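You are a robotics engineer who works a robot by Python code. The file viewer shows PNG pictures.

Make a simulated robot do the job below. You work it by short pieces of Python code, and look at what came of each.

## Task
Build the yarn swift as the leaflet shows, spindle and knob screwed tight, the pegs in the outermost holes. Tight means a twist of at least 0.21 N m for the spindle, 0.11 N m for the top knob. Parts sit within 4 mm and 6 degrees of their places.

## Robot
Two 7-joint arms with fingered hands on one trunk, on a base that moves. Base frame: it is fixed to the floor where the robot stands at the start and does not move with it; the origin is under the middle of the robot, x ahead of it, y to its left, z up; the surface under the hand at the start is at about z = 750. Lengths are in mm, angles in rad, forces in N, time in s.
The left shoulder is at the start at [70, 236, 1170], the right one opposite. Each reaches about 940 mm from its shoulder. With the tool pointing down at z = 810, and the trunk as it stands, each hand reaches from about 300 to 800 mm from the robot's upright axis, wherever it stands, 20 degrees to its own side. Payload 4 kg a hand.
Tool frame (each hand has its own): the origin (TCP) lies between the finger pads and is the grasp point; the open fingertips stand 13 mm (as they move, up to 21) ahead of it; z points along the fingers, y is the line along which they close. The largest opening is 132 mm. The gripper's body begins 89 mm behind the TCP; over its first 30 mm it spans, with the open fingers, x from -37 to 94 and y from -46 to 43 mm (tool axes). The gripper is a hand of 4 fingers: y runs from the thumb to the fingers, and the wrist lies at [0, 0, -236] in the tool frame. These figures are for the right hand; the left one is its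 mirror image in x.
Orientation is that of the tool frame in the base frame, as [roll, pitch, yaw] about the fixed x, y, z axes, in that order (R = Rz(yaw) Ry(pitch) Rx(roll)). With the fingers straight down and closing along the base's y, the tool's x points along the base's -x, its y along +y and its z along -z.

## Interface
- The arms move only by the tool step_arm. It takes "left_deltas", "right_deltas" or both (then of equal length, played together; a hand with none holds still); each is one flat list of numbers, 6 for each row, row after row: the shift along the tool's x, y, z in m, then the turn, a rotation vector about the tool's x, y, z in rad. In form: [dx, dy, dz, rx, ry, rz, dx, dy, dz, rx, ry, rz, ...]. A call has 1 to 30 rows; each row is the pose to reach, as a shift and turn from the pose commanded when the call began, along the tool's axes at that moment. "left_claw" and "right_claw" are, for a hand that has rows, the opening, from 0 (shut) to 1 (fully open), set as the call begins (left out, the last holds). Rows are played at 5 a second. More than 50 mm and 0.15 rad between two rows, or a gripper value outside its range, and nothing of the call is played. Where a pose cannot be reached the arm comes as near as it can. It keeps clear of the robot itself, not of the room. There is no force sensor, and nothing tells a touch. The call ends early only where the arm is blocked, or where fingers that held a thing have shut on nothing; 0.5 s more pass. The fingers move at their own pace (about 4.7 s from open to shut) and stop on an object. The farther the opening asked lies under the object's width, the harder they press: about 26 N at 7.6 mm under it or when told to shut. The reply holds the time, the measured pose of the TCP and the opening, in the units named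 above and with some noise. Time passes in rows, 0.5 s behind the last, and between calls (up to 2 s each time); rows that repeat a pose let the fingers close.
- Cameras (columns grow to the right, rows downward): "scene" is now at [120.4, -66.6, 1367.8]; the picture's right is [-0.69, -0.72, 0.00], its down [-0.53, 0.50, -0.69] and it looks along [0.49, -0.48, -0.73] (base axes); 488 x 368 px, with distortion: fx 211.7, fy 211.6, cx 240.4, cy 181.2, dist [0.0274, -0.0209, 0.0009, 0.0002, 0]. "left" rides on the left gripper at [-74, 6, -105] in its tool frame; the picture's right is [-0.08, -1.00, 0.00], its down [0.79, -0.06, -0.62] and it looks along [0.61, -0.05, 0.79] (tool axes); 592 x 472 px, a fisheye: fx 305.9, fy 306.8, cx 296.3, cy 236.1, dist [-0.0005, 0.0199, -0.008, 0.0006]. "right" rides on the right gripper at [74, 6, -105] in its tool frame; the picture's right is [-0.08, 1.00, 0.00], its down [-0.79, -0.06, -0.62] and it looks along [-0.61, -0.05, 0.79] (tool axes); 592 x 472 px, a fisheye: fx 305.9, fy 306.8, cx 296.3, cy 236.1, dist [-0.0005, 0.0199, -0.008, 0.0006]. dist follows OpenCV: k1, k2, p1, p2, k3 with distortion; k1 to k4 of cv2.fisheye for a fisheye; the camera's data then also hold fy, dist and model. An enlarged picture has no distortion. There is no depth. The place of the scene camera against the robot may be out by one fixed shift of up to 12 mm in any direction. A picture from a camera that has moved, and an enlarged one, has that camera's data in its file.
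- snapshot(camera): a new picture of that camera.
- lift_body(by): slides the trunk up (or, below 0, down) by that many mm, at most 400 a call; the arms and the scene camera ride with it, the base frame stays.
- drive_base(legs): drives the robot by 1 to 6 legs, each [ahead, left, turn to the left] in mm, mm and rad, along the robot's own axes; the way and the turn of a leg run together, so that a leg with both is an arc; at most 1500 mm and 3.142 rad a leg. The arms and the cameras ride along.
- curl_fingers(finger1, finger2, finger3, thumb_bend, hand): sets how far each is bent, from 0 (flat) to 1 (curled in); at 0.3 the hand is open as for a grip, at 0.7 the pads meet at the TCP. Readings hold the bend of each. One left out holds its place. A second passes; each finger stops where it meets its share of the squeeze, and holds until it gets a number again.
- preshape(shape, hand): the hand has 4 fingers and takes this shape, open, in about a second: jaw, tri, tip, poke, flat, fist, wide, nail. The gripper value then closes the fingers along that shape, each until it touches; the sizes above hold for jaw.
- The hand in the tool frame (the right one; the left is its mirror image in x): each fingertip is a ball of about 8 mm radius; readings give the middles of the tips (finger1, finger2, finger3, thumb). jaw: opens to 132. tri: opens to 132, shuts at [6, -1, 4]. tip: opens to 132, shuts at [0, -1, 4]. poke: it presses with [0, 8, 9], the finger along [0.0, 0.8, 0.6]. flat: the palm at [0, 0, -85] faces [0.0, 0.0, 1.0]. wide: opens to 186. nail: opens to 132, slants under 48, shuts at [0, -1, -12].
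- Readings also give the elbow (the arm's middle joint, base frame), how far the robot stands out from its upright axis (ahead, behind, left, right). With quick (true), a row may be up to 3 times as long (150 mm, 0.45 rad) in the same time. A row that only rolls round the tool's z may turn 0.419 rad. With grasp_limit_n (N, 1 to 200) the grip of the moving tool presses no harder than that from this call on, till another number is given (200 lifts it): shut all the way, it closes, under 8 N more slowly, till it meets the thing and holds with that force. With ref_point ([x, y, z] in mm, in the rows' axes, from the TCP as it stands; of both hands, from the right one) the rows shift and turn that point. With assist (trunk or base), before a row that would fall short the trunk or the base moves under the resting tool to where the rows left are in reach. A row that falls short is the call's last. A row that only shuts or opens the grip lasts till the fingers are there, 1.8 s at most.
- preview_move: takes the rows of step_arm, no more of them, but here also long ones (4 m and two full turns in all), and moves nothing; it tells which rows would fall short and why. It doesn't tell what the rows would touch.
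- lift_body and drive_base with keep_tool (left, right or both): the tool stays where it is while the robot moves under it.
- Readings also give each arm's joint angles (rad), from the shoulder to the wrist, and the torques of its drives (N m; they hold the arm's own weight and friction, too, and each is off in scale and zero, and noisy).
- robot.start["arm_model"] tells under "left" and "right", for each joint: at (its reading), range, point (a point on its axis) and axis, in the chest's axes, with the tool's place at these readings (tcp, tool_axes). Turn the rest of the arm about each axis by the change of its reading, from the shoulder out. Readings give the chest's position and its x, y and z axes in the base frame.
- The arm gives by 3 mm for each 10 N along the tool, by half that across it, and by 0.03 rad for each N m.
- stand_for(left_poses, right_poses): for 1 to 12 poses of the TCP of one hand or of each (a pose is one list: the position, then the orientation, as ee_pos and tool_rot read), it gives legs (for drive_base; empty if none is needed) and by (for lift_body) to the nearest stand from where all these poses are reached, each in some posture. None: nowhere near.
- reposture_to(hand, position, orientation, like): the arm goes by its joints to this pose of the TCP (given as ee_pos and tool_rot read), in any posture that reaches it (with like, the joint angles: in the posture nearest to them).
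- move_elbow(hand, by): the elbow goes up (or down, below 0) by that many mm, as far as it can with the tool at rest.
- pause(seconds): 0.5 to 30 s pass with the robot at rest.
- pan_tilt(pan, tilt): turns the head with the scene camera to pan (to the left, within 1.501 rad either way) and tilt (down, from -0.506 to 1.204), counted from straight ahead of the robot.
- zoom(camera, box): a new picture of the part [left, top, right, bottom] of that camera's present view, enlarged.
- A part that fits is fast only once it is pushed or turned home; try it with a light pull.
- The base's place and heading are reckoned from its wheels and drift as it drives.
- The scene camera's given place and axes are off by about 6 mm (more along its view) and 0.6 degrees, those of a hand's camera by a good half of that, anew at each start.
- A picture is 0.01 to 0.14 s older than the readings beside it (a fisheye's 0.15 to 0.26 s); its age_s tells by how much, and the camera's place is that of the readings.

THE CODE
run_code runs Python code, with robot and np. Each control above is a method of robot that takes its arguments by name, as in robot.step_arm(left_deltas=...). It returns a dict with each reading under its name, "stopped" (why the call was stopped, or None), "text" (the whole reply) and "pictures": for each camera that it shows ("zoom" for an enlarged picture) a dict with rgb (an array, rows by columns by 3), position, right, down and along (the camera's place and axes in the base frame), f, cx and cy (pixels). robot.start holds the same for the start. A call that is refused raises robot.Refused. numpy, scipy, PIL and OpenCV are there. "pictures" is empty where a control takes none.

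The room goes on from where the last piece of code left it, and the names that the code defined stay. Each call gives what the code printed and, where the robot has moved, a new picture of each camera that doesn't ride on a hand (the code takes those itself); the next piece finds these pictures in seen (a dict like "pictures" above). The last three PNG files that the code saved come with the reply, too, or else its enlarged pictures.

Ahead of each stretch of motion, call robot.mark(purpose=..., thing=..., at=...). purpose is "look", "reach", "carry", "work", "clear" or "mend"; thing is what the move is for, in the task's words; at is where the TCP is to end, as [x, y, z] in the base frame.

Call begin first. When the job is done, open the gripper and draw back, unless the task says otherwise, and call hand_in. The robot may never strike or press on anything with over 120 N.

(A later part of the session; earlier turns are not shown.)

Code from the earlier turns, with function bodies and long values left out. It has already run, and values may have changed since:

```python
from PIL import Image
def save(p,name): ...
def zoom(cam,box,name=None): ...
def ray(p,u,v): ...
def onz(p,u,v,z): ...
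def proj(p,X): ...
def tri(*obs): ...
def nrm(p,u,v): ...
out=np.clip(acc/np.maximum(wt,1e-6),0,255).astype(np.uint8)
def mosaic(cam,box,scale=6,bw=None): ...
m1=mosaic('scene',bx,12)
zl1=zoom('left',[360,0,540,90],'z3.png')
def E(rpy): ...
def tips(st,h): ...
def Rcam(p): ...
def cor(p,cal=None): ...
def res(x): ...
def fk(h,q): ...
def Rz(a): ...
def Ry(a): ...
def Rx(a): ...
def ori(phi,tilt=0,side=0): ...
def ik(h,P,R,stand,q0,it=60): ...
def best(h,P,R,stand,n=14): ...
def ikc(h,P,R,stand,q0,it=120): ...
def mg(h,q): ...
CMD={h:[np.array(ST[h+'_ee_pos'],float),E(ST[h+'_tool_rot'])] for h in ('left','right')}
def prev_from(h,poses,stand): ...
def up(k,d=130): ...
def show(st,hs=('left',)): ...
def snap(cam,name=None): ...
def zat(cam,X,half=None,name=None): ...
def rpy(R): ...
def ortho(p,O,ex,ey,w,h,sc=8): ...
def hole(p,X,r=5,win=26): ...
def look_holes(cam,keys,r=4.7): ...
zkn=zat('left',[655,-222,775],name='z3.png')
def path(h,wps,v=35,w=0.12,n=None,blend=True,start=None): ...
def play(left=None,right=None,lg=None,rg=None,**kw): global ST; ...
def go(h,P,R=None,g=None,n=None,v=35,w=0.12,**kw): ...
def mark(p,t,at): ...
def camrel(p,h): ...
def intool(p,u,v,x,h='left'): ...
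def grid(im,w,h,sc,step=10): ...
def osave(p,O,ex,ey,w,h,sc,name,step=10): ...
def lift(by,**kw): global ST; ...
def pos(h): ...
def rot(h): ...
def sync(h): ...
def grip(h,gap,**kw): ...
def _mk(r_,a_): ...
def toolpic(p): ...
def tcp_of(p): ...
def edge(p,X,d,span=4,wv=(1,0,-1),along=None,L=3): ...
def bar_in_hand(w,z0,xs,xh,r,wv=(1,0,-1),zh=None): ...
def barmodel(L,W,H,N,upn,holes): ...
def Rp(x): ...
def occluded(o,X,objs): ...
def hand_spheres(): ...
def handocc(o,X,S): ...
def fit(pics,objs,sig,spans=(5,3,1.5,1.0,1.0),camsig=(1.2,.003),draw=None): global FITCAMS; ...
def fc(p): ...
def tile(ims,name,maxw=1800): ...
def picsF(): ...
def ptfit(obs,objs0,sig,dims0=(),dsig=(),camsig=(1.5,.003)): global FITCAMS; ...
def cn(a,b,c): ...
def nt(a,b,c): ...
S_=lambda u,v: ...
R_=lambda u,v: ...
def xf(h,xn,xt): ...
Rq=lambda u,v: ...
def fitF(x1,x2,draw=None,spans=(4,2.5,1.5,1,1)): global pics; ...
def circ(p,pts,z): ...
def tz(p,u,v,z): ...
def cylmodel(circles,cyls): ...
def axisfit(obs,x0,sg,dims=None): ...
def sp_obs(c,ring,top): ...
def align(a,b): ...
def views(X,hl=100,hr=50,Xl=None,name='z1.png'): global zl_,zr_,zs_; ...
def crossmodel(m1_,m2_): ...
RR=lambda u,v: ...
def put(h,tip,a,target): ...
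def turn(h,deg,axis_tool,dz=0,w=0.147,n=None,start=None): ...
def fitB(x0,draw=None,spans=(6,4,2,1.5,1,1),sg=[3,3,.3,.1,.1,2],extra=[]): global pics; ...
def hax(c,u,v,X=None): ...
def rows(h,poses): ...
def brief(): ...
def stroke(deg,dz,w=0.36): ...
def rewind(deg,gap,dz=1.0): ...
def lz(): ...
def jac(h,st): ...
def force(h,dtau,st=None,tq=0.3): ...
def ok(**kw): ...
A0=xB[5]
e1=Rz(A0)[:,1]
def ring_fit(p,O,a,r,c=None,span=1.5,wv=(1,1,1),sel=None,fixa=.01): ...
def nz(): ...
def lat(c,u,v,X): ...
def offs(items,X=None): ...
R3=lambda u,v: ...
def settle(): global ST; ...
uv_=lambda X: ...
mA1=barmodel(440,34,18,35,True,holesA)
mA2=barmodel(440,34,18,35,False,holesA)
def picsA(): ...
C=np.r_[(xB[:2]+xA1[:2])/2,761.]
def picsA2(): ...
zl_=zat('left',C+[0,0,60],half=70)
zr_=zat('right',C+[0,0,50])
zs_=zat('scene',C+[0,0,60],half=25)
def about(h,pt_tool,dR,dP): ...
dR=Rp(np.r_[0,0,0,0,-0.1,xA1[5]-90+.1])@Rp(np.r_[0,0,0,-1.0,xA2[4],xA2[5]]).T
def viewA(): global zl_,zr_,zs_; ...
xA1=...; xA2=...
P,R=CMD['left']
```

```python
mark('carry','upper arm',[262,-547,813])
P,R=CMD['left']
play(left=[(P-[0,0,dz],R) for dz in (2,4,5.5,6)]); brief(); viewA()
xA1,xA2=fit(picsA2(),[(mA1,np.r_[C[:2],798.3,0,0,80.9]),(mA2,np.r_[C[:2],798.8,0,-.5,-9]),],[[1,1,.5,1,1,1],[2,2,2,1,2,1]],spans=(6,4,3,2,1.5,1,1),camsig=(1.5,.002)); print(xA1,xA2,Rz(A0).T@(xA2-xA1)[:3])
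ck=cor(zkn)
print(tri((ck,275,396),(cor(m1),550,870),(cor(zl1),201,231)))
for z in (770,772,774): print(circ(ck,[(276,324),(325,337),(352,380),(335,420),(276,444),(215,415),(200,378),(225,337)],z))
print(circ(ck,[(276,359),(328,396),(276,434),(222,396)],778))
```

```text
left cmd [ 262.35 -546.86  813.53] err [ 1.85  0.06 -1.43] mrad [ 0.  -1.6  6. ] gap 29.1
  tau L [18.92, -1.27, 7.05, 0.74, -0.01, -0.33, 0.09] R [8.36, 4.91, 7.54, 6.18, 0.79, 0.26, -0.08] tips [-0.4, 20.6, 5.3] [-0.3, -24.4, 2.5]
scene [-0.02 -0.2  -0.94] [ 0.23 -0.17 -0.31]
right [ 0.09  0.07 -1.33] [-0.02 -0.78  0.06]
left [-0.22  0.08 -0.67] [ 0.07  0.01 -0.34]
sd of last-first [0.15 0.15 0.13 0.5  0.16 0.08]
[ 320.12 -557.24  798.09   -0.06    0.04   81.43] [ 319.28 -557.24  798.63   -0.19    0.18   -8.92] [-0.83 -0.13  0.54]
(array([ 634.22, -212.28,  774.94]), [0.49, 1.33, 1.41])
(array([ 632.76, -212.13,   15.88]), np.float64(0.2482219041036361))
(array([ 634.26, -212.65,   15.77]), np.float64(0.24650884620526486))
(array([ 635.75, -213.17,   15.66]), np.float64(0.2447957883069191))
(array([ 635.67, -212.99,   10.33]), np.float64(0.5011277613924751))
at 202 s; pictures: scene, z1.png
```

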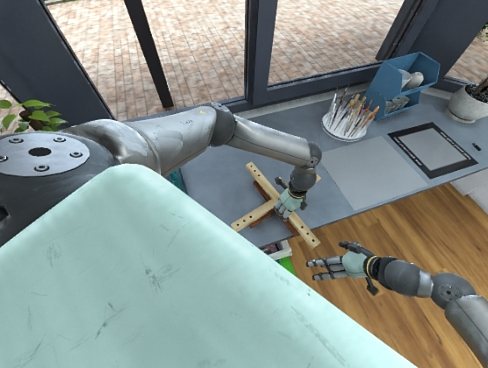

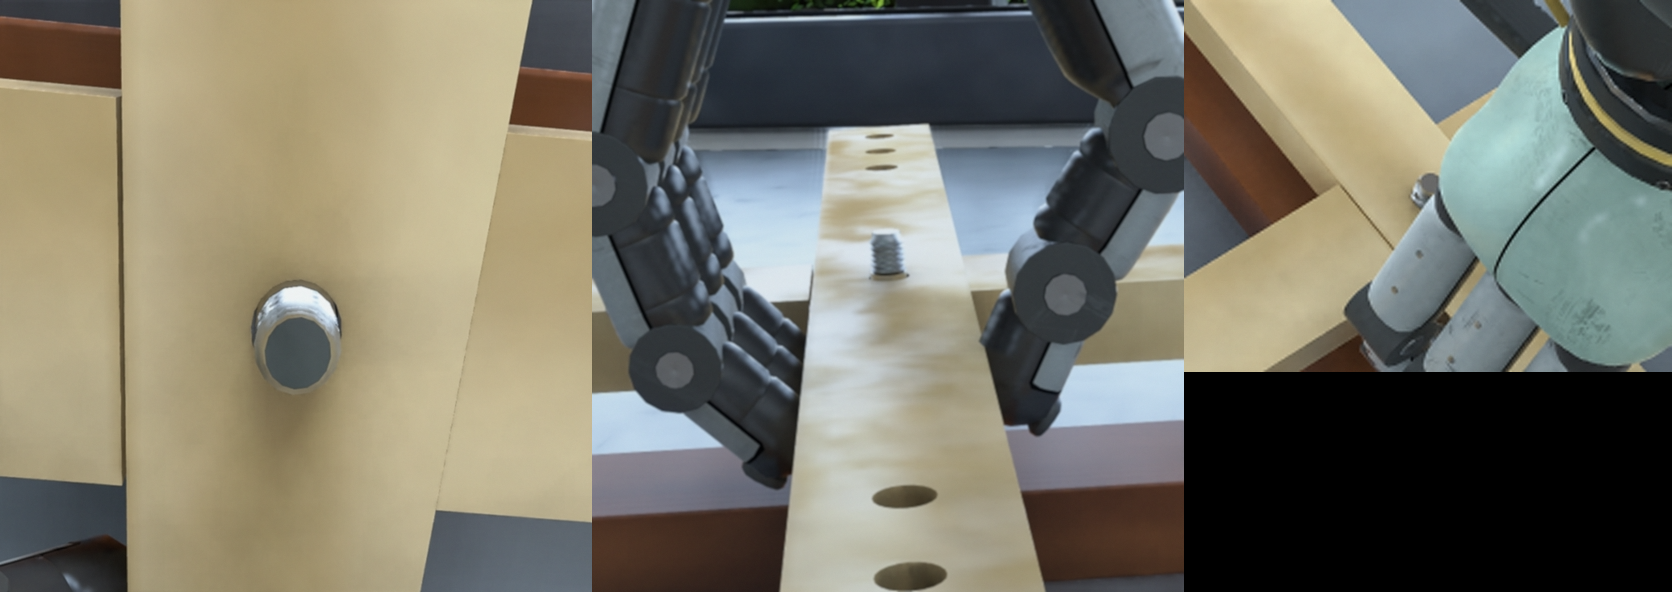

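```python
KN=np.array([634.5,-212.6,0]); P,R=CMD['left']
pl=path('left',[(P+[0,0,45],R),(np.array([500,-300,915]),ori(50)),(KN+[-15,5,912],ori(70)),(KN+[0,0,815],ori(70))],v=42,w=0.14); ok(left=pl)
seq=[pl[len(pl)//2],pl[-1],(KN+[0,0,769],ori(70)),(KN+[0,0,915],ori(70)),(np.array([480,-380,915]),ori(165)),(np.r_[C[:2],855],ori(261))]
print(robot.preview_move(left_deltas=rows('left',seq))['text'].split('\n')[0])
mark('clear','upper arm',P+[0,0,45])
ST=robot.preshape(shape='tip',hand='left')
mark('reach','top knob',KN+[0,0,769.5])
play(left=pl+[pl[-1]],lg=44); show(ST)
zk=zat('left',KN+[0,0,770]); zr_=zat('right',C+[0,0,50]); zr_sp2=zr_; tile([zk['rgb'],snap('left')['rgb'],zr_['rgb'][::-1,::-1]],'z1.png')
```

```text
left hand would fall short: row 6 (row 6: joint 5, 7 at its end (1 is at the shoulder); short by 71.0 mm and 0.489 rad; another posture of the arm reaches the last pose; with assist the robot looks for a place from which the rows are in reach)
left cmd [ 634.5 -212.6  815. ] err [ 0.8  0.9 -4.4] mrad [-2.5  4.7  3.9] gap 43.9
t 206.7 stopped None chest [64.9, -72.0, 1412.4]
left [635.3, -211.7, 810.6] [3.138, -0.004, -1.916] gap 43.9 
 q [0.648, 1.496, -1.684, 1.726, -0.548, -0.185, -0.41] 
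 tau [4.61, 14.09, 4.48, -0.2, 0.04, -0.18, 0.08] 
 tips [[-23.4, 103.1, -12.9], [-0.8, 29.8, 5.0], [23.0, 103.1, -11.9], [0.2, -31.8, 4.2]] elbow [663.3, -67.7, 1364.4]
   * left joints allow a turn about the tool's z of [2.618, -3.316]
at 207 s; pictures: scene, z1.png
```

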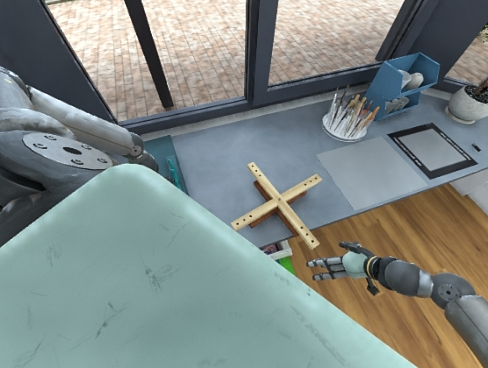

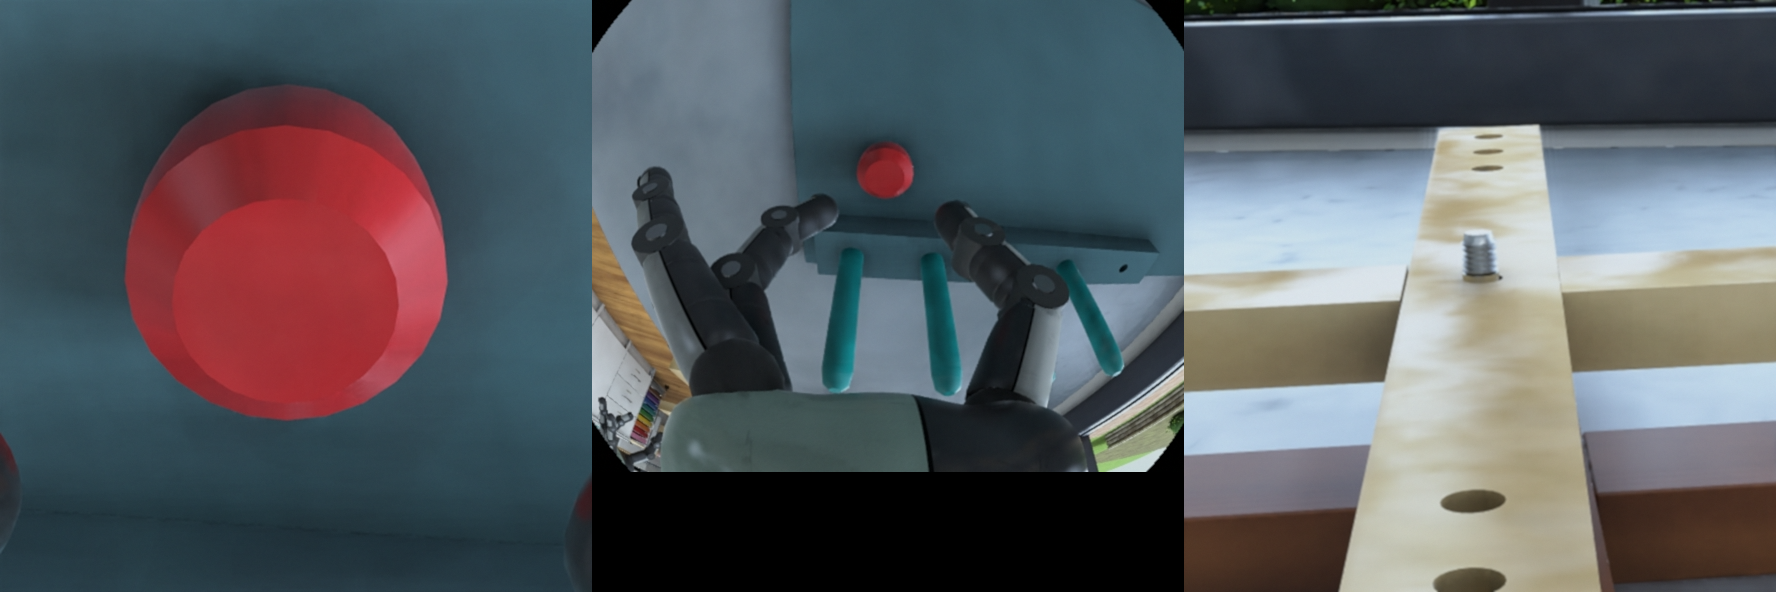

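```python
rk=[(287,126),(370,150),(430,213),(447,275),(420,360),(360,405),(288,420),(200,398),(145,345),(125,272),(143,210),(205,148)]
ck=cor(zk)
for z in (769,771,773): print(z,circ(ck,rk,z))
kc=np.r_[circ(ck,rk,771)[0][:2],771]; print('top',hax(ck,286,303,kc)); Xn=onz(ck,287,126,771); print('side bottom',hax(ck,287,84,Xn)); print(tcp_of(zk)[0])
PG=[np.array([594.8,-262.,870.3]),np.array([646.6,-281.3,870.3]),np.array([698.7,-299.9,870.]),np.array([750,-318.7,870.3])]
zpA=zat('left',PG[0]-[0,0,50],half=85); zpB=zat('left',PG[1]-[0,0,50],half=85); tile([zpA['rgb'],zpB['rgb']],'z1.png')
Image.fromarray(out[600:720,1460:1580]).resize((720,720),Image.BICUBIC).save('z2.png')
```

```text
769 (array([ 633.76, -210.05,   15.73]), np.float64(0.11069151607561144))
771 (array([ 634.05, -209.08,   15.53]), np.float64(0.10925109434025228))
773 (array([ 634.34, -208.11,   15.32]), np.float64(0.10781067260488962))
top [ 634.05 -209.08  775.13]
side bottom [ 638.29 -193.96  760.63]
[ 634.28 -210.93  812.66]
at 207 s; pictures: z1.png, z2.png
```

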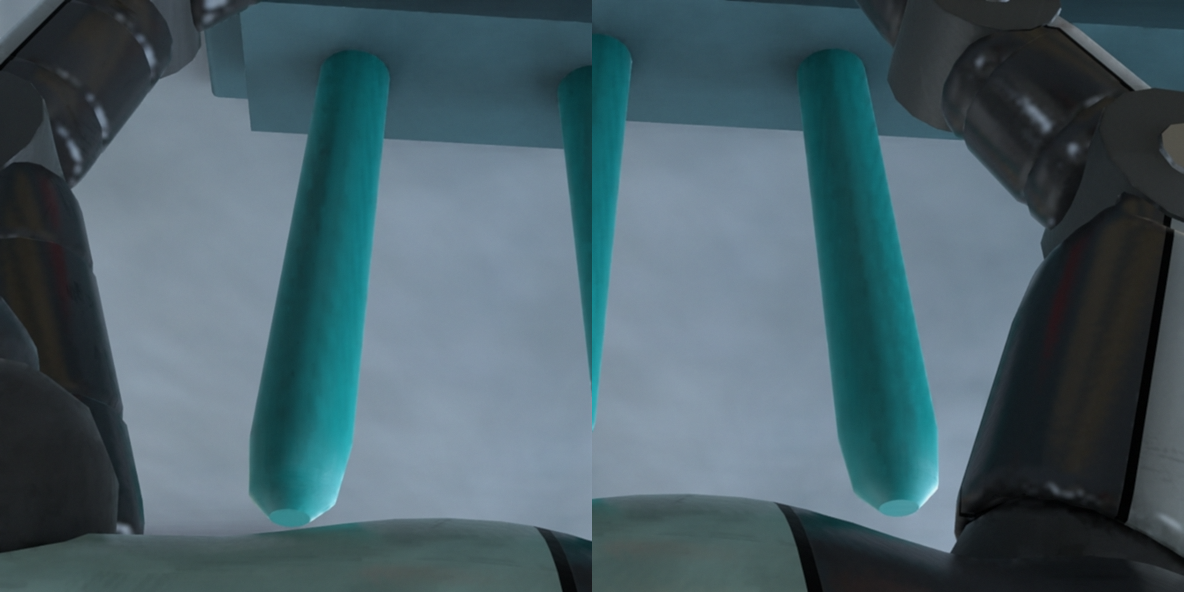

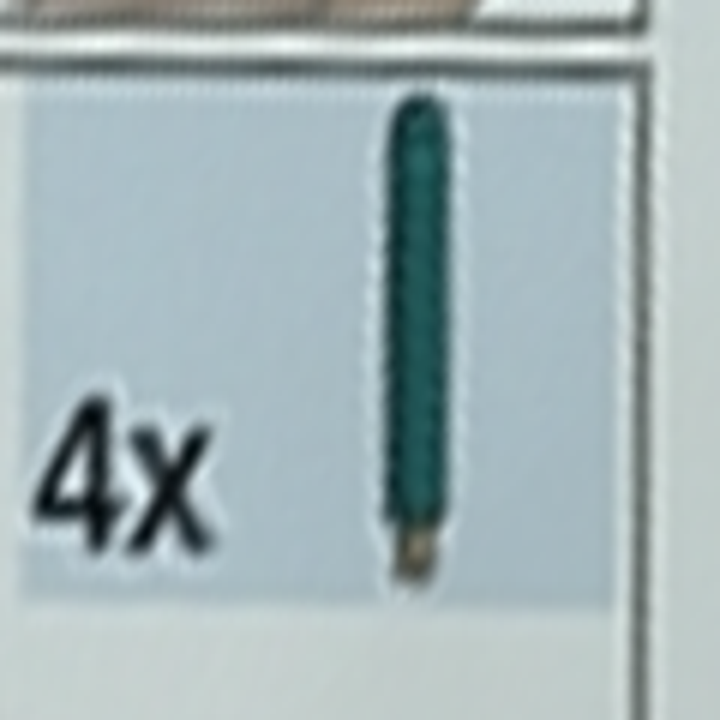

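```python
P=CMD['left'][0]+np.array([633.8,-210,768.5])-tcp_of(zk)[0]
pl=path('left',[(P,ori(70))],v=14); ok(left=pl); play(left=pl+[pl[-1]]); show(ST)
def redmask(p):
    im=p['rgb'].astype(np.float32); return (im[...,0]-np.maximum(im[...,1],im[...,2]))/(im[...,0]+12)
zk2=lz(); print(tcp_of(zk2)[0]); Image.fromarray(zk2['rgb']).resize((1184,1184),Image.BICUBIC).save('z1.png')
```

```text
left cmd [ 634.02 -211.67  770.84] err [ 1.28 -0.53  0.46] mrad [-2.8 -1.8  3.9] gap 43.8
t 208.2 stopped None chest [65.7, -72.1, 1411.7]
left [635.3, -212.2, 771.3] [-3.139, -0.002, -1.916] gap 43.8 
 q [0.597, 1.388, -1.703, 1.599, -0.475, -0.171, -0.419] 
 tau [4.27, 13.06, 3.54, -0.55, 0.07, 0.02, 0.14] 
 tips [[-23.4, 103.1, -12.9], [-0.8, 29.8, 5.0], [23.0, 103.1, -11.9], [0.2, -31.8, 4.2]] elbow [656.9, -84.3, 1332.2]
   * left joints allow a turn about the tool's z of [2.618, -3.491]
[ 634.09 -212.78  769.94]
at 208 s; pictures: scene, z1.png
```

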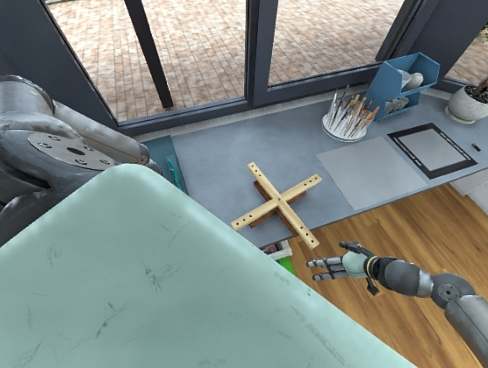

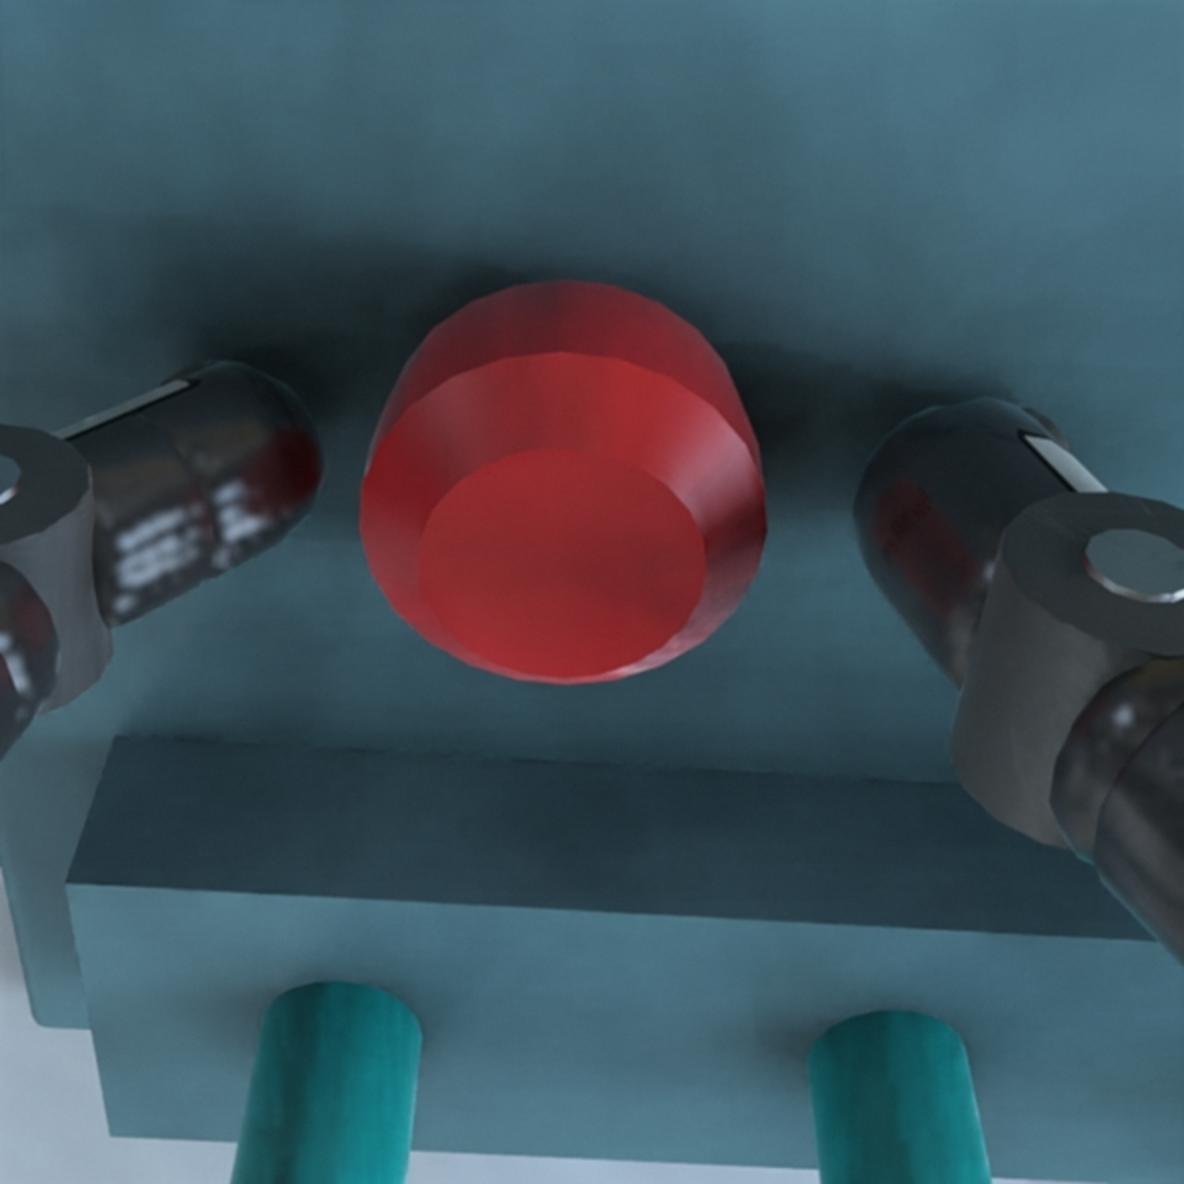

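```python
H2=lambda pts:[((u+.5)/2-.5,(v+.5)/2-.5) for u,v in pts]
rk2=H2([(565,351),(665,375),(745,445),(767,520),(735,610),(660,668),(567,685),(470,665),(395,605),(360,510),(385,438),(465,370)])
ct=cor(toolpic(zk2))
for z in (-2,0,2): 
    c_=circ(ct,rk2,z); print(z,c_,hax(ct,*H2([(562,564)])[0],np.r_[c_[0][:2],0]),hax(ct,*H2([(568,280)])[0],onz(ct,*rk2[0],z)))
print('tips',tz(zk2,*H2([(324,462)])[0],5),tz(zk2,*H2([(854,512)])[0],4.2))
print('rack bottom corner',tz(zk2,*H2([(114,736)])[0],15),'top',hax(ct,*H2([(67,882)])[0],tz(zk2,*H2([(114,736)])[0],15)))
```

```text
-2 (array([ 0.07,  1.91, 16.13]), np.float64(0.1162459842710078)) [ 0.08  2.03 -6.41] [-16.12   2.83   9.14]
0 (array([ 1.51,  1.85, 16.43]), np.float64(0.11839467010963133)) [ 1.52  1.98 -4.49] [-14.98   2.79  11.35]
2 (array([ 2.95,  1.8 , 16.73]), np.float64(0.1205433559482583)) [ 2.96  1.92 -2.58] [-13.84   2.74  13.55]
tips [-0.32 21.77  5.  ] [  0.83 -22.15   4.2 ]
rack bottom corner [41.23 45.22 15.  ] top [41.28 45.09 -4.64]
at 208 s; pictures: none, as the robot has not moved
```

```python
P,R=CMD['left']; P=P+R@[-.6,1.6,-1.2]
play(left=[(P,R)]*5,lg=0,grasp_limit_n=10); show(ST)
zk3=lz()
mark('carry','top knob',np.r_[C[:2],838])
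go('left',P+[0,0,30],v=15); settle(); show(ST)
zk4=lz(); tile([zk2['rgb'],zk3['rgb'],zk4['rgb']],'z1.png')
for ph in (171,200,225):
    seq=[(KN+[-5,0,915],ori(70)),(np.array([480,-380,915]),ori((70+ph)/2)),(np.r_[C[:2],855],ori(ph)),(np.r_[C[:2],835],ori(ph))]+[(np.r_[C[:2],835],ori(ph-k*100)) for k in (1,2,3,3.5,3.8,4.1)]
    print(ph,robot.preview_move(left_deltas=rows('left',seq))['text'].split('\n')[0])
```

```text
left cmd [ 632.72 -210.56  772.04] err [ 1.58 -0.34 -1.84] mrad [-1.7  1.2  3.9] gap 26.8
t 209.7 stopped None chest [66.8, -71.6, 1410.6]
left [634.3, -210.9, 770.2] [3.141, -0.002, -1.916] gap 26.8 
 q [0.595, 1.391, -1.703, 1.602, -0.473, -0.169, -0.419] 
 tau [4.93, 13.78, 3.85, -0.74, 0.04, -0.13, 0.09] 
 tips [[-22.8, 98.0, -8.2], [-0.1, 19.8, 4.4], [23.2, 96.8, -8.2], [-0.2, -22.6, 2.5]] elbow [656.9, -84.3, 1332.2]
   * left joints allow a turn about the tool's z of [2.618, -3.491]
left cmd [ 632.72 -210.56  802.04] err [ 0.38 -0.14 -2.04] mrad [-2.1  0.1  3.9] gap 25.6
settled [ 633.1 -210.8  799.9] [ 0.  -0.1 -0.1]
t 211.7 stopped None chest [66.7, -71.5, 1410.7]
left [633.1, -210.8, 799.9] [3.141, -0.002, -1.916] gap 25.6 
 q [0.62, 1.468, -1.676, 1.695, -0.527, -0.185, -0.412] 
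 tau [4.88, 13.88, 4.43, -0.48, -0.01, -0.11, 0.07] 
 tips [[-23.3, 77.5, 4.1], [-0.1, 19.8, 4.4], [23.6, 77.2, 2.7], [-0.2, -22.6, 2.5]] elbow [662.4, -71.1, 1355.0]
171 left hand would fall short: row 8, 9, 10 (row 8: joint 3, 7 at its end (1 is at the shoulder); short by 1.0 mm and 0.576 rad; another posture of the arm reaches the last pose; with assist the robot looks for a place from which the rows are in reach)
200 left hand would fall short: row 8, 9, 10 (row 8: joint 3, 7 at its end (1 is at the shoulder); short by 1.0 mm and 0.07 rad; another posture of the arm reaches the last pose; with assist the robot looks for a place from which the rows are in reach)
225 left hand would fall short: row 9, 10 (row 9: joint 3, 7 at its end (1 is at the shoulder); short by 1.0 mm and 0.157 rad; another posture of the arm reaches the last pose; with assist the robot looks for a place from which the rows are in reach)
at 212 s; pictures: scene, z1.png
```

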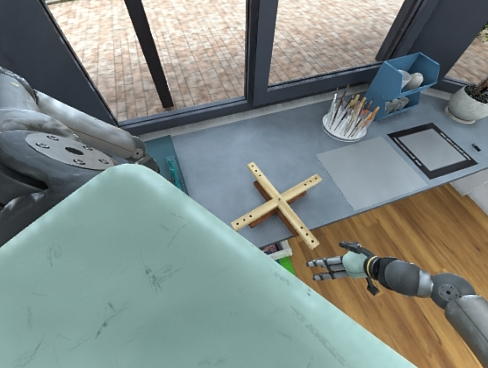

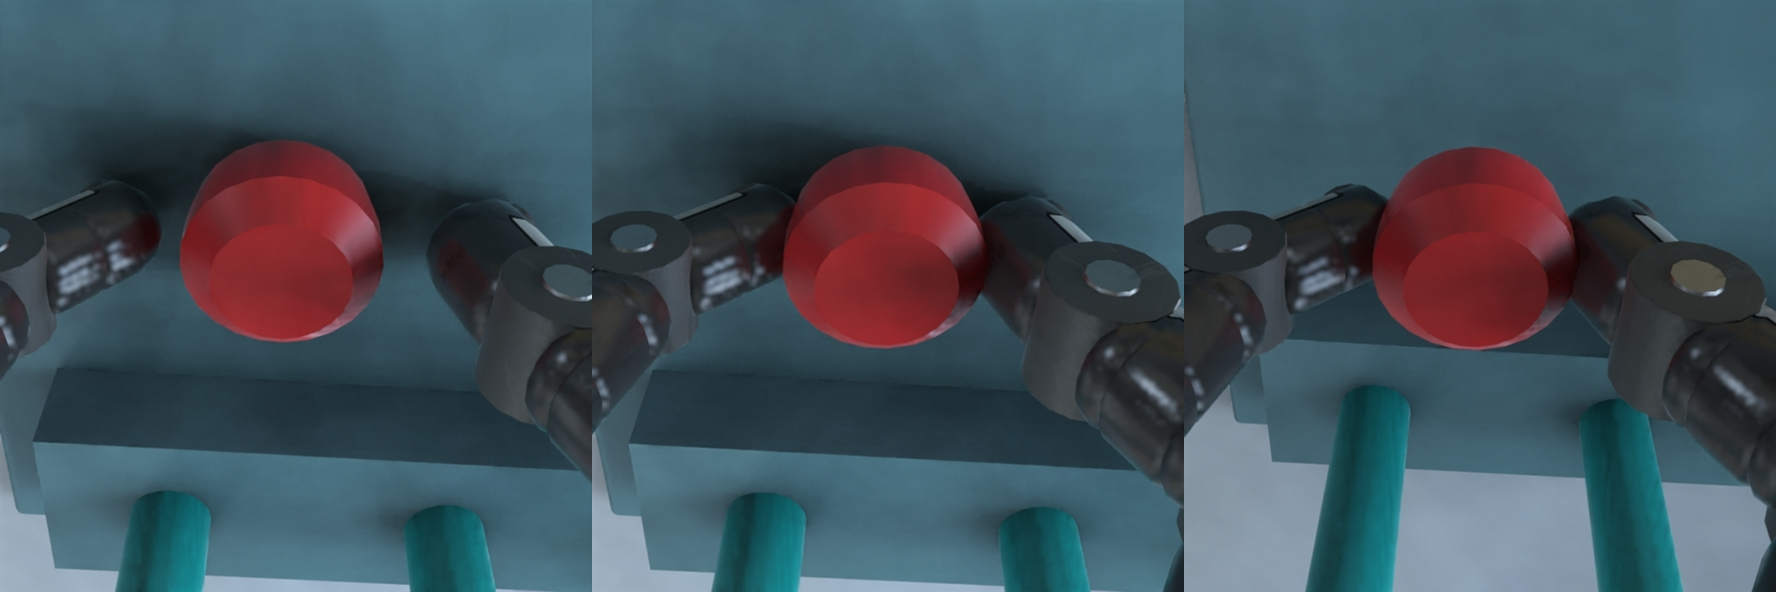

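```python
C=np.array([319.7,-557.2,761.])
sync('left'); P,R=CMD['left']
pl=path('left',[(P+[-12,8,112],ori(70)),(np.array([480,-380,912]),ori(145)),(np.r_[C[:2]+[12,12],872],ori(210)),(np.r_[C[:2],851],ori(220))],v=38,w=0.14); print(len(pl)); ok(left=pl)
play(left=pl); settle(); show(ST)
def viewK():
    global zl_,zr_,zs_
    zl_=zoom('left',[195,95,395,295]); zl_['cam']='left'; zl_['st']=ST; zr_=zat('right',C+[0,0,65]); zs_=zat('scene',C+[0,0,70],half=20); tile([zl_['rgb'],zr_['rgb'][::-1,::-1],zs_['rgb']],'z1.png')
viewK()
```

```text
24
left cmd [ 319.7 -557.2  851. ] err [2.2 1.1 1. ] mrad [-0.8 -4.6 -1.1] gap 25.6
settled [ 321.6 -556.   852.2] [-0.3  0.1  0.2]
t 217.4 stopped None chest [64.3, -74.1, 1409.8]
left [321.6, -556.0, 852.2] [3.136, -0.001, 0.695] gap 25.6 
 q [1.042, 0.476, -1.503, 1.311, -1.258, -0.398, 2.831] 
 tau [18.85, 0.52, 7.56, 1.47, 0.07, -0.16, 0.03] 
 tips [[-23.3, 77.5, 4.1], [-0.1, 19.8, 4.4], [23.6, 77.2, 2.7], [-0.2, -22.6, 2.5]] elbow [498.7, -349.9, 1248.9]
at 217 s; pictures: scene, z1.png
```

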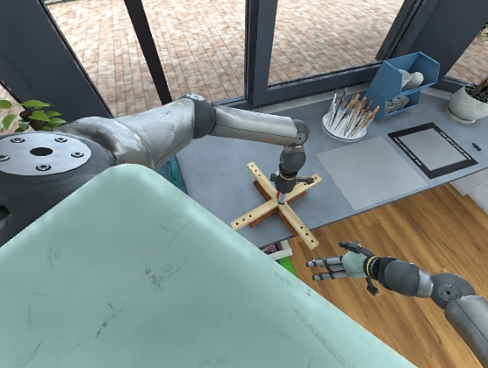

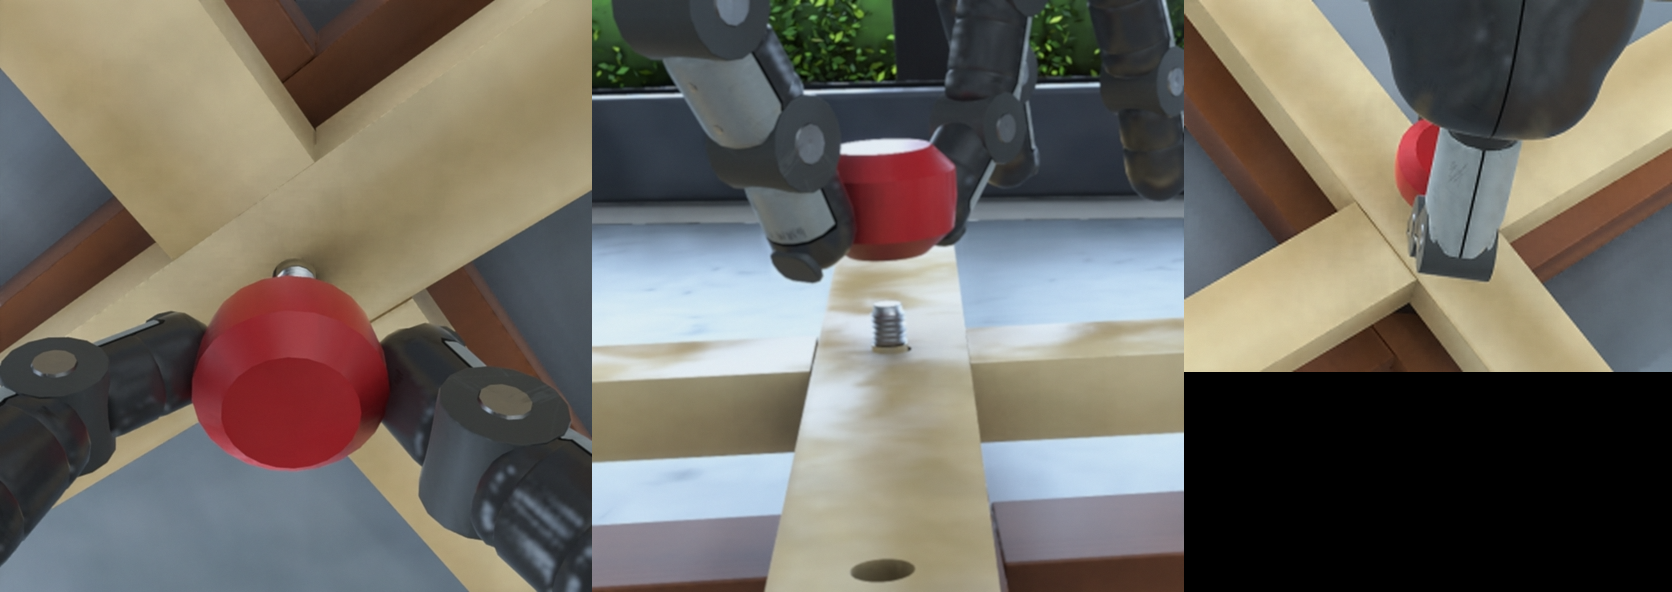

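```python
cl,cr=cor(zl_),cor(zr_)
n_,m_=lat(cr,*RR(956.5,195),C); print(m_-16, lat(cr,*RR(888,305),C), hax(cr,*RR(888,304)),hax(cr,*RR(884,147)))
d=offs([(cl,[(291,412),(292,390)],[(295.5,275)]),(cr,[RR(883,195)],[RR(888,305),RR(890,340)])]); print(d)
P,R=CMD['left']; P=P-d
play(left=[(P-[0,0,dz],R) for dz in (3,7,10,10.5)]); settle(); brief(); viewK()
```

```text
0.3001002939453059 (array([-0.16, -0.99,  0.  ]), np.float64(0.0646116622754136)) [ 319.69 -557.28  826.  ] [ 319.51 -558.37  860.15]
  n [ 0.68 -0.73] moving [1.9  1.81] target [1.56]
  n [-0.16 -0.99] moving [0.37] target [0.06 0.06]
[ 0.08 -0.33  0.  ]
left cmd [ 319.62 -556.87  840.5 ] err [-0.42 -0.93  0.4 ] mrad [-2.1 -3.1 -3.1] gap 25.6
settled [ 319.3 -557.8  840.9] [0.1 0.  0. ]
  tau L [19.05, 1.29, 7.54, 1.32, 0.02, -0.16, 0.05] R [8.14, 5.48, 6.9, 5.87, 0.73, 0.33, -0.08] tips [-0.1, 19.8, 4.4] [-0.2, -22.6, 2.5]
at 219 s; pictures: scene, z1.png
```

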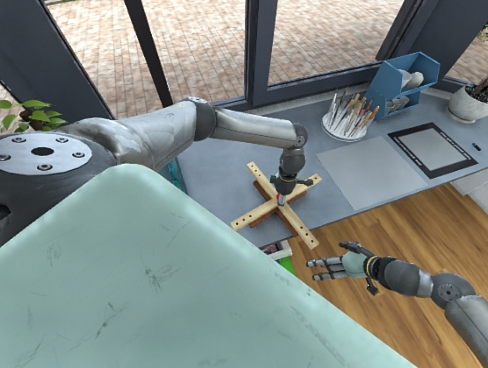

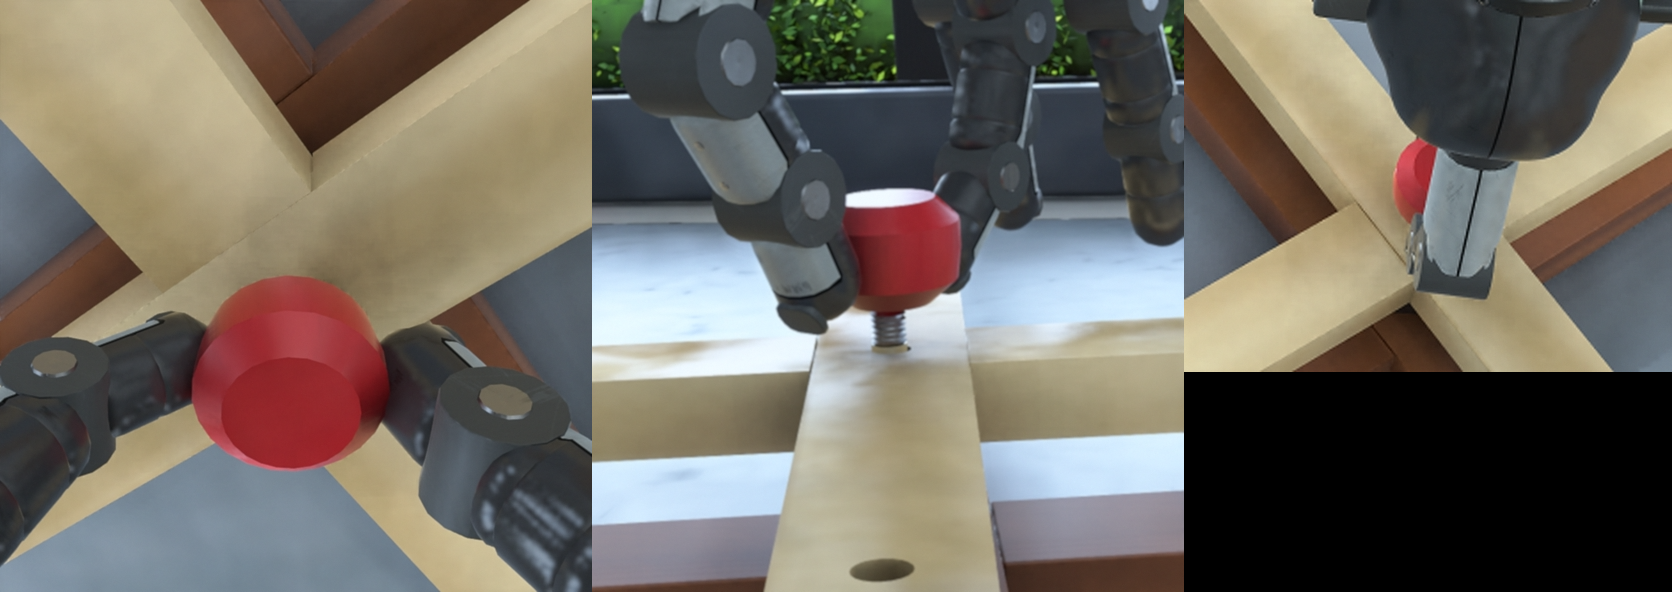

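```python
cl2=cor(zl_); cr=cor(zr_)
sh=onz(cl2,312,190,816.3)-onz(cl,315,162,816.3); sp0=onz(cl,295.5,278,816.3); spn=sp0+sh; print(sp0,sh)
d=offs([(cl2,[(291,412),(292,390)],[tuple(proj(cl2,spn)[0])]),(cr,[RR(887.5,245)],[RR(888,305),RR(890,340)])]); print(d)
P,R=CMD['left']; P=P-d*0.8
play(left=[(P-[0,0,dz],R) for dz in (0.5,2.5,4.5,5.5)]); settle(); brief(); viewK()
```

```text
[ 322.16 -557.01  816.3 ] [-1.97 -0.96  0.  ]
  n [ 0.68 -0.73] moving [0.64 0.55] target [0.9]
  n [-0.16 -0.99] moving [0.72] target [0.06 0.06]
[-1.   -0.51  0.  ]
left cmd [ 320.42 -556.47  835.  ] err [ 1.88 -0.83 -1.8 ] mrad [-2.4 -5.9 -3.1] gap 25.1
settled [ 322.2 -557.3  833.2] [-0.1  0.   0. ]
  tau L [19.56, 0.22, 8.52, 2.03, 0.34, 0.1, 0.02] R [8.22, 5.51, 7.34, 5.71, 0.74, 0.23, -0.04] tips [0.4, 18.4, 4.9] [-0.2, -22.6, 2.5]
at 221 s; pictures: scene, z1.png
```

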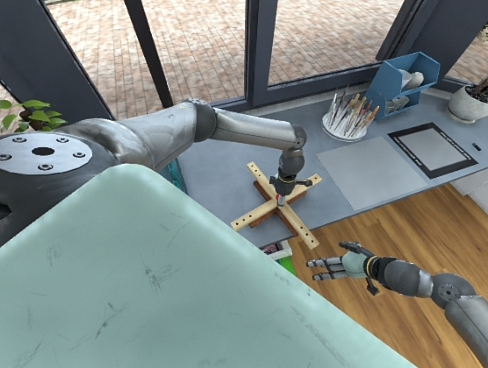

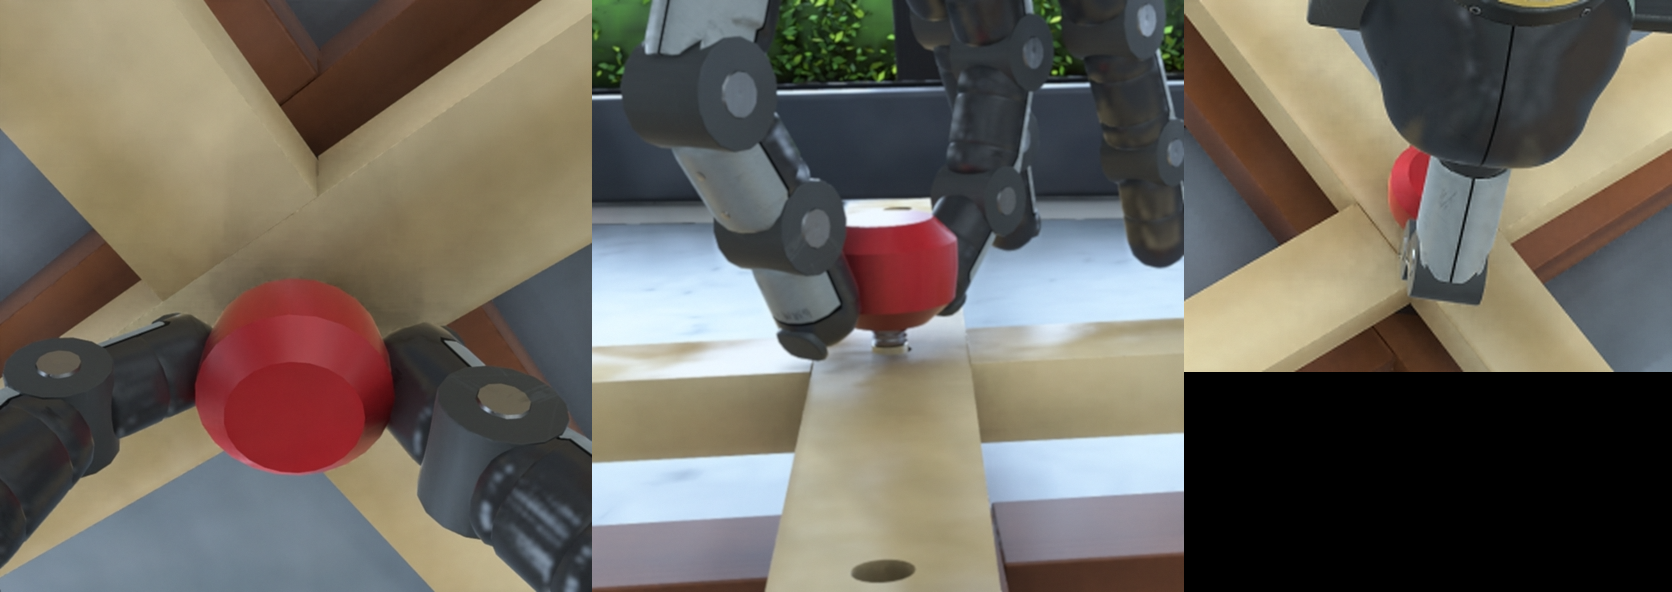

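```python
mark('work','top knob',CMD['left'][0]-[0,0,2])
P,R=CMD['left']; s_=(P-[0,0,1],R)
pl=[s_]+turn('left',-358,[0,0,0],dz=-1.2,w=0.33,start=s_); ok(left=pl); play(left=pl); settle(); show(ST); viewK()
```

```text
left cmd [ 320.42 -556.47  832.8 ] err [ 2.98 -0.63 -0.7 ] mrad [-2.1 -6.   1. ] gap 25.5
settled [ 323.5 -557.1  832.1] [0.1 0.  0. ]
t 225.9 stopped None chest [63.7, -75.9, 1410.1]
left [323.5, -557.1, 832.1] [3.137, -0.002, 0.736] gap 25.5 
 q [1.459, 0.297, -2.358, 1.381, -0.745, 0.033, -3.023] 
 tau [19.25, 0.44, 5.47, -1.52, -0.45, 0.2, 0.06] 
 tips [[-23.3, 77.5, 4.1], [0.0, 19.0, 4.8], [23.6, 77.2, 2.7], [-0.3, -20.5, 2.7]] elbow [460.0, -412.2, 1348.6]
at 226 s; pictures: scene, z1.png
```

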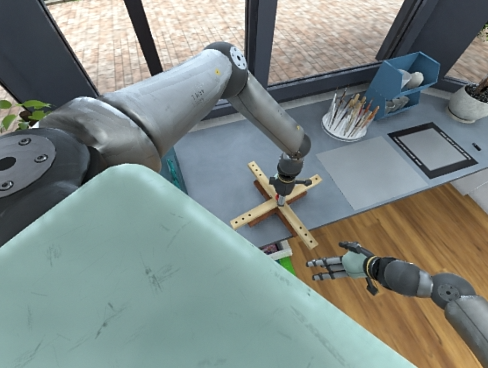

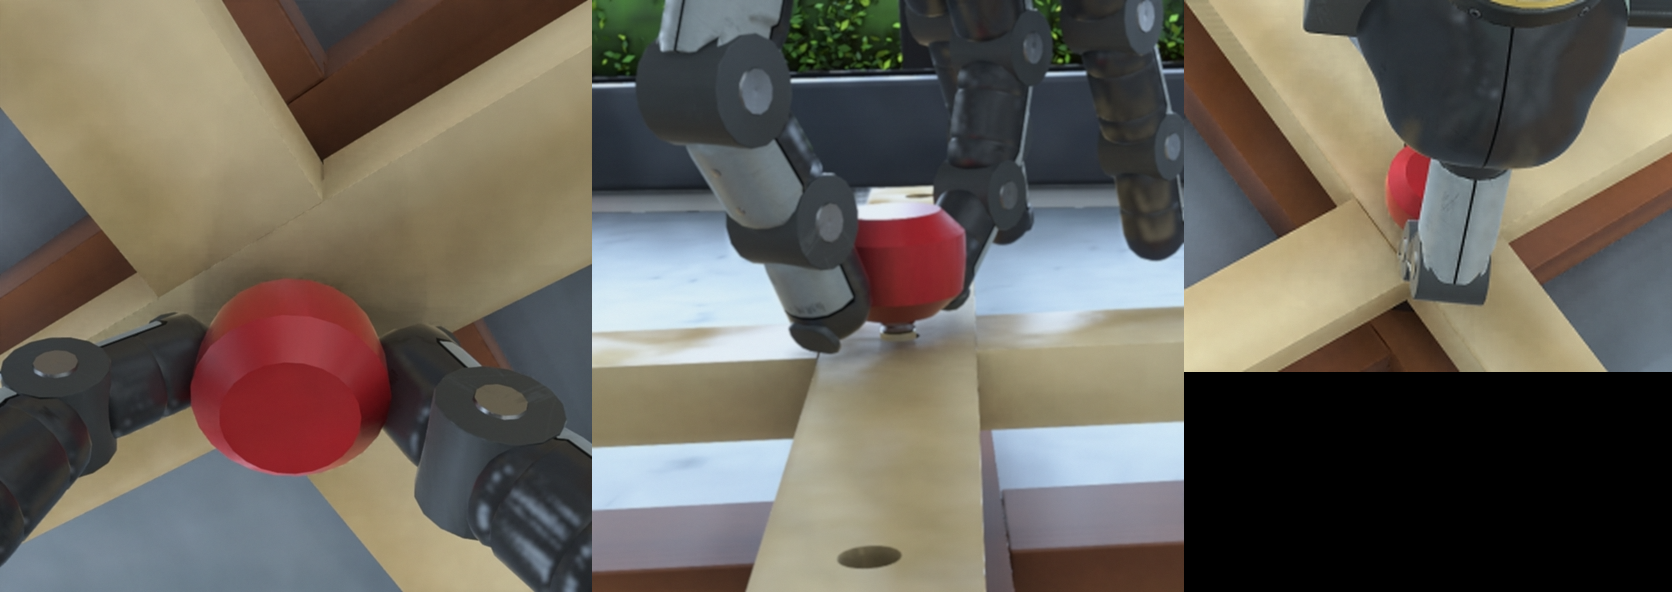

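```python
ims=[]
P,R=CMD['left']; play(left=[(P,R),(P,R),(P+[0,0,3],R)],lg=41)
pl=turn('left',358,[0,0,0],w=0.40); ok(left=pl); play(left=pl); ims.append(lz()['rgb'])
grip('left',0,grasp_limit_n=9); brief(); ims.append(lz()['rgb'])
stroke(340,-1.2); ims.append(zat('right',C+[0,0,65])['rgb'][::-1,::-1])
if ST['left_joint torques'][6]>-0.05:
    rewind(340,41,dz=0.3); grip('left',0,grasp_limit_n=9); brief(); ims.append(lz()['rgb'])
    stroke(340,-1.2); ims.append(zat('right',C+[0,0,65])['rgb'][::-1,::-1]); ims.append(zat('scene',C+[0,0,50],half=60)['rgb'])
show(ST); tile(ims,'z1.png')
```

```text
left cmd [ 320.42 -556.47  835.8 ] err [-0.12  1.57  0.5 ] mrad [-0.6 -3.2  3. ] gap 41.2
left cmd [ 320.42 -556.47  835.8 ] err [ 0.78 -0.13  0.5 ] mrad [ 1.6 -1.3  4.9] gap 41.2
left cmd [ 320.42 -556.47  835.8 ] err [ 0.88 -0.43 -1.  ] mrad [ 1.9  0.3 -1.1] gap 27.0
  tau L [17.79, 0.7, 6.97, 3.31, -0.05, -0.02, 0.02] R [8.55, 5.67, 7.46, 5.7, 0.78, 0.23, 0.01] tips [0.4, 21.3, 5.1] [-0.5, -21.7, 3.5]
left cmd [ 320.42 -556.47  834.6 ] err [ 0.98 -0.03  0.2 ] mrad [-3.9 -0.8  5.8] gap 27.0
  tau L [21.15, 0.48, 6.91, -1.57, -0.18, -0.15, 0.08] R [8.36, 5.1, 7.43, 6.07, 0.76, 0.32, 0.04] tips [0.4, 21.3, 5.1] [-0.4, -21.7, 3.2]
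left cmd [ 320.42 -556.47  834.9 ] err [2.08 0.87 0.8 ] mrad [-4.4 -1.6  5.8] gap 41.2
left cmd [ 320.42 -556.47  834.9 ] err [2.18 0.47 0.3 ] mrad [ 0.7 -3.3  3.9] gap 41.2
left cmd [ 320.42 -556.47  834.9 ] err [ 0.58 -0.23 -1.3 ] mrad [ 0.6 -4.7  0.9] gap 27.8
  tau L [17.48, 0.11, 6.82, 3.23, -0.07, 0.26, 0.05] R [8.42, 6.03, 7.53, 6.11, 0.78, 0.27, -0.01] tips [-0.2, 21.9, 5.4] [0.0, -23.4, 3.6]
left cmd [ 320.42 -556.47  833.7 ] err [ 1.98 -0.33 -0.1 ] mrad [ 0.2 -7.7 -0.2] gap 28.2
  tau L [20.4, -0.33, 7.29, -1.39, 0.29, 0.09, 0.05] R [8.36, 5.34, 7.0, 6.09, 0.76, 0.13, 0.0] tips [-0.1, 20.8, 5.0] [0.6, -21.5, 2.7]
t 249.3 stopped None chest [64.3, -74.1, 1411.1]
left [322.4, -556.8, 833.6] [3.135, -0.004, 1.047] gap 28.2 
 q [1.415, 0.328, -2.267, 1.363, -0.813, -0.005, -2.768] 
 tau [20.4, -0.33, 7.29, -1.39, 0.29, 0.09, 0.05] 
 tips [[-23.3, 78.0, 3.9], [-0.1, 20.8, 5.0], [22.3, 83.1, 2.4], [0.6, -21.5, 2.7]] elbow [468.0, -404.7, 1336.3]
   * left joints allow a turn about the tool's z of [0.349, -6.283]
at 249 s; pictures: scene, z1.png
```

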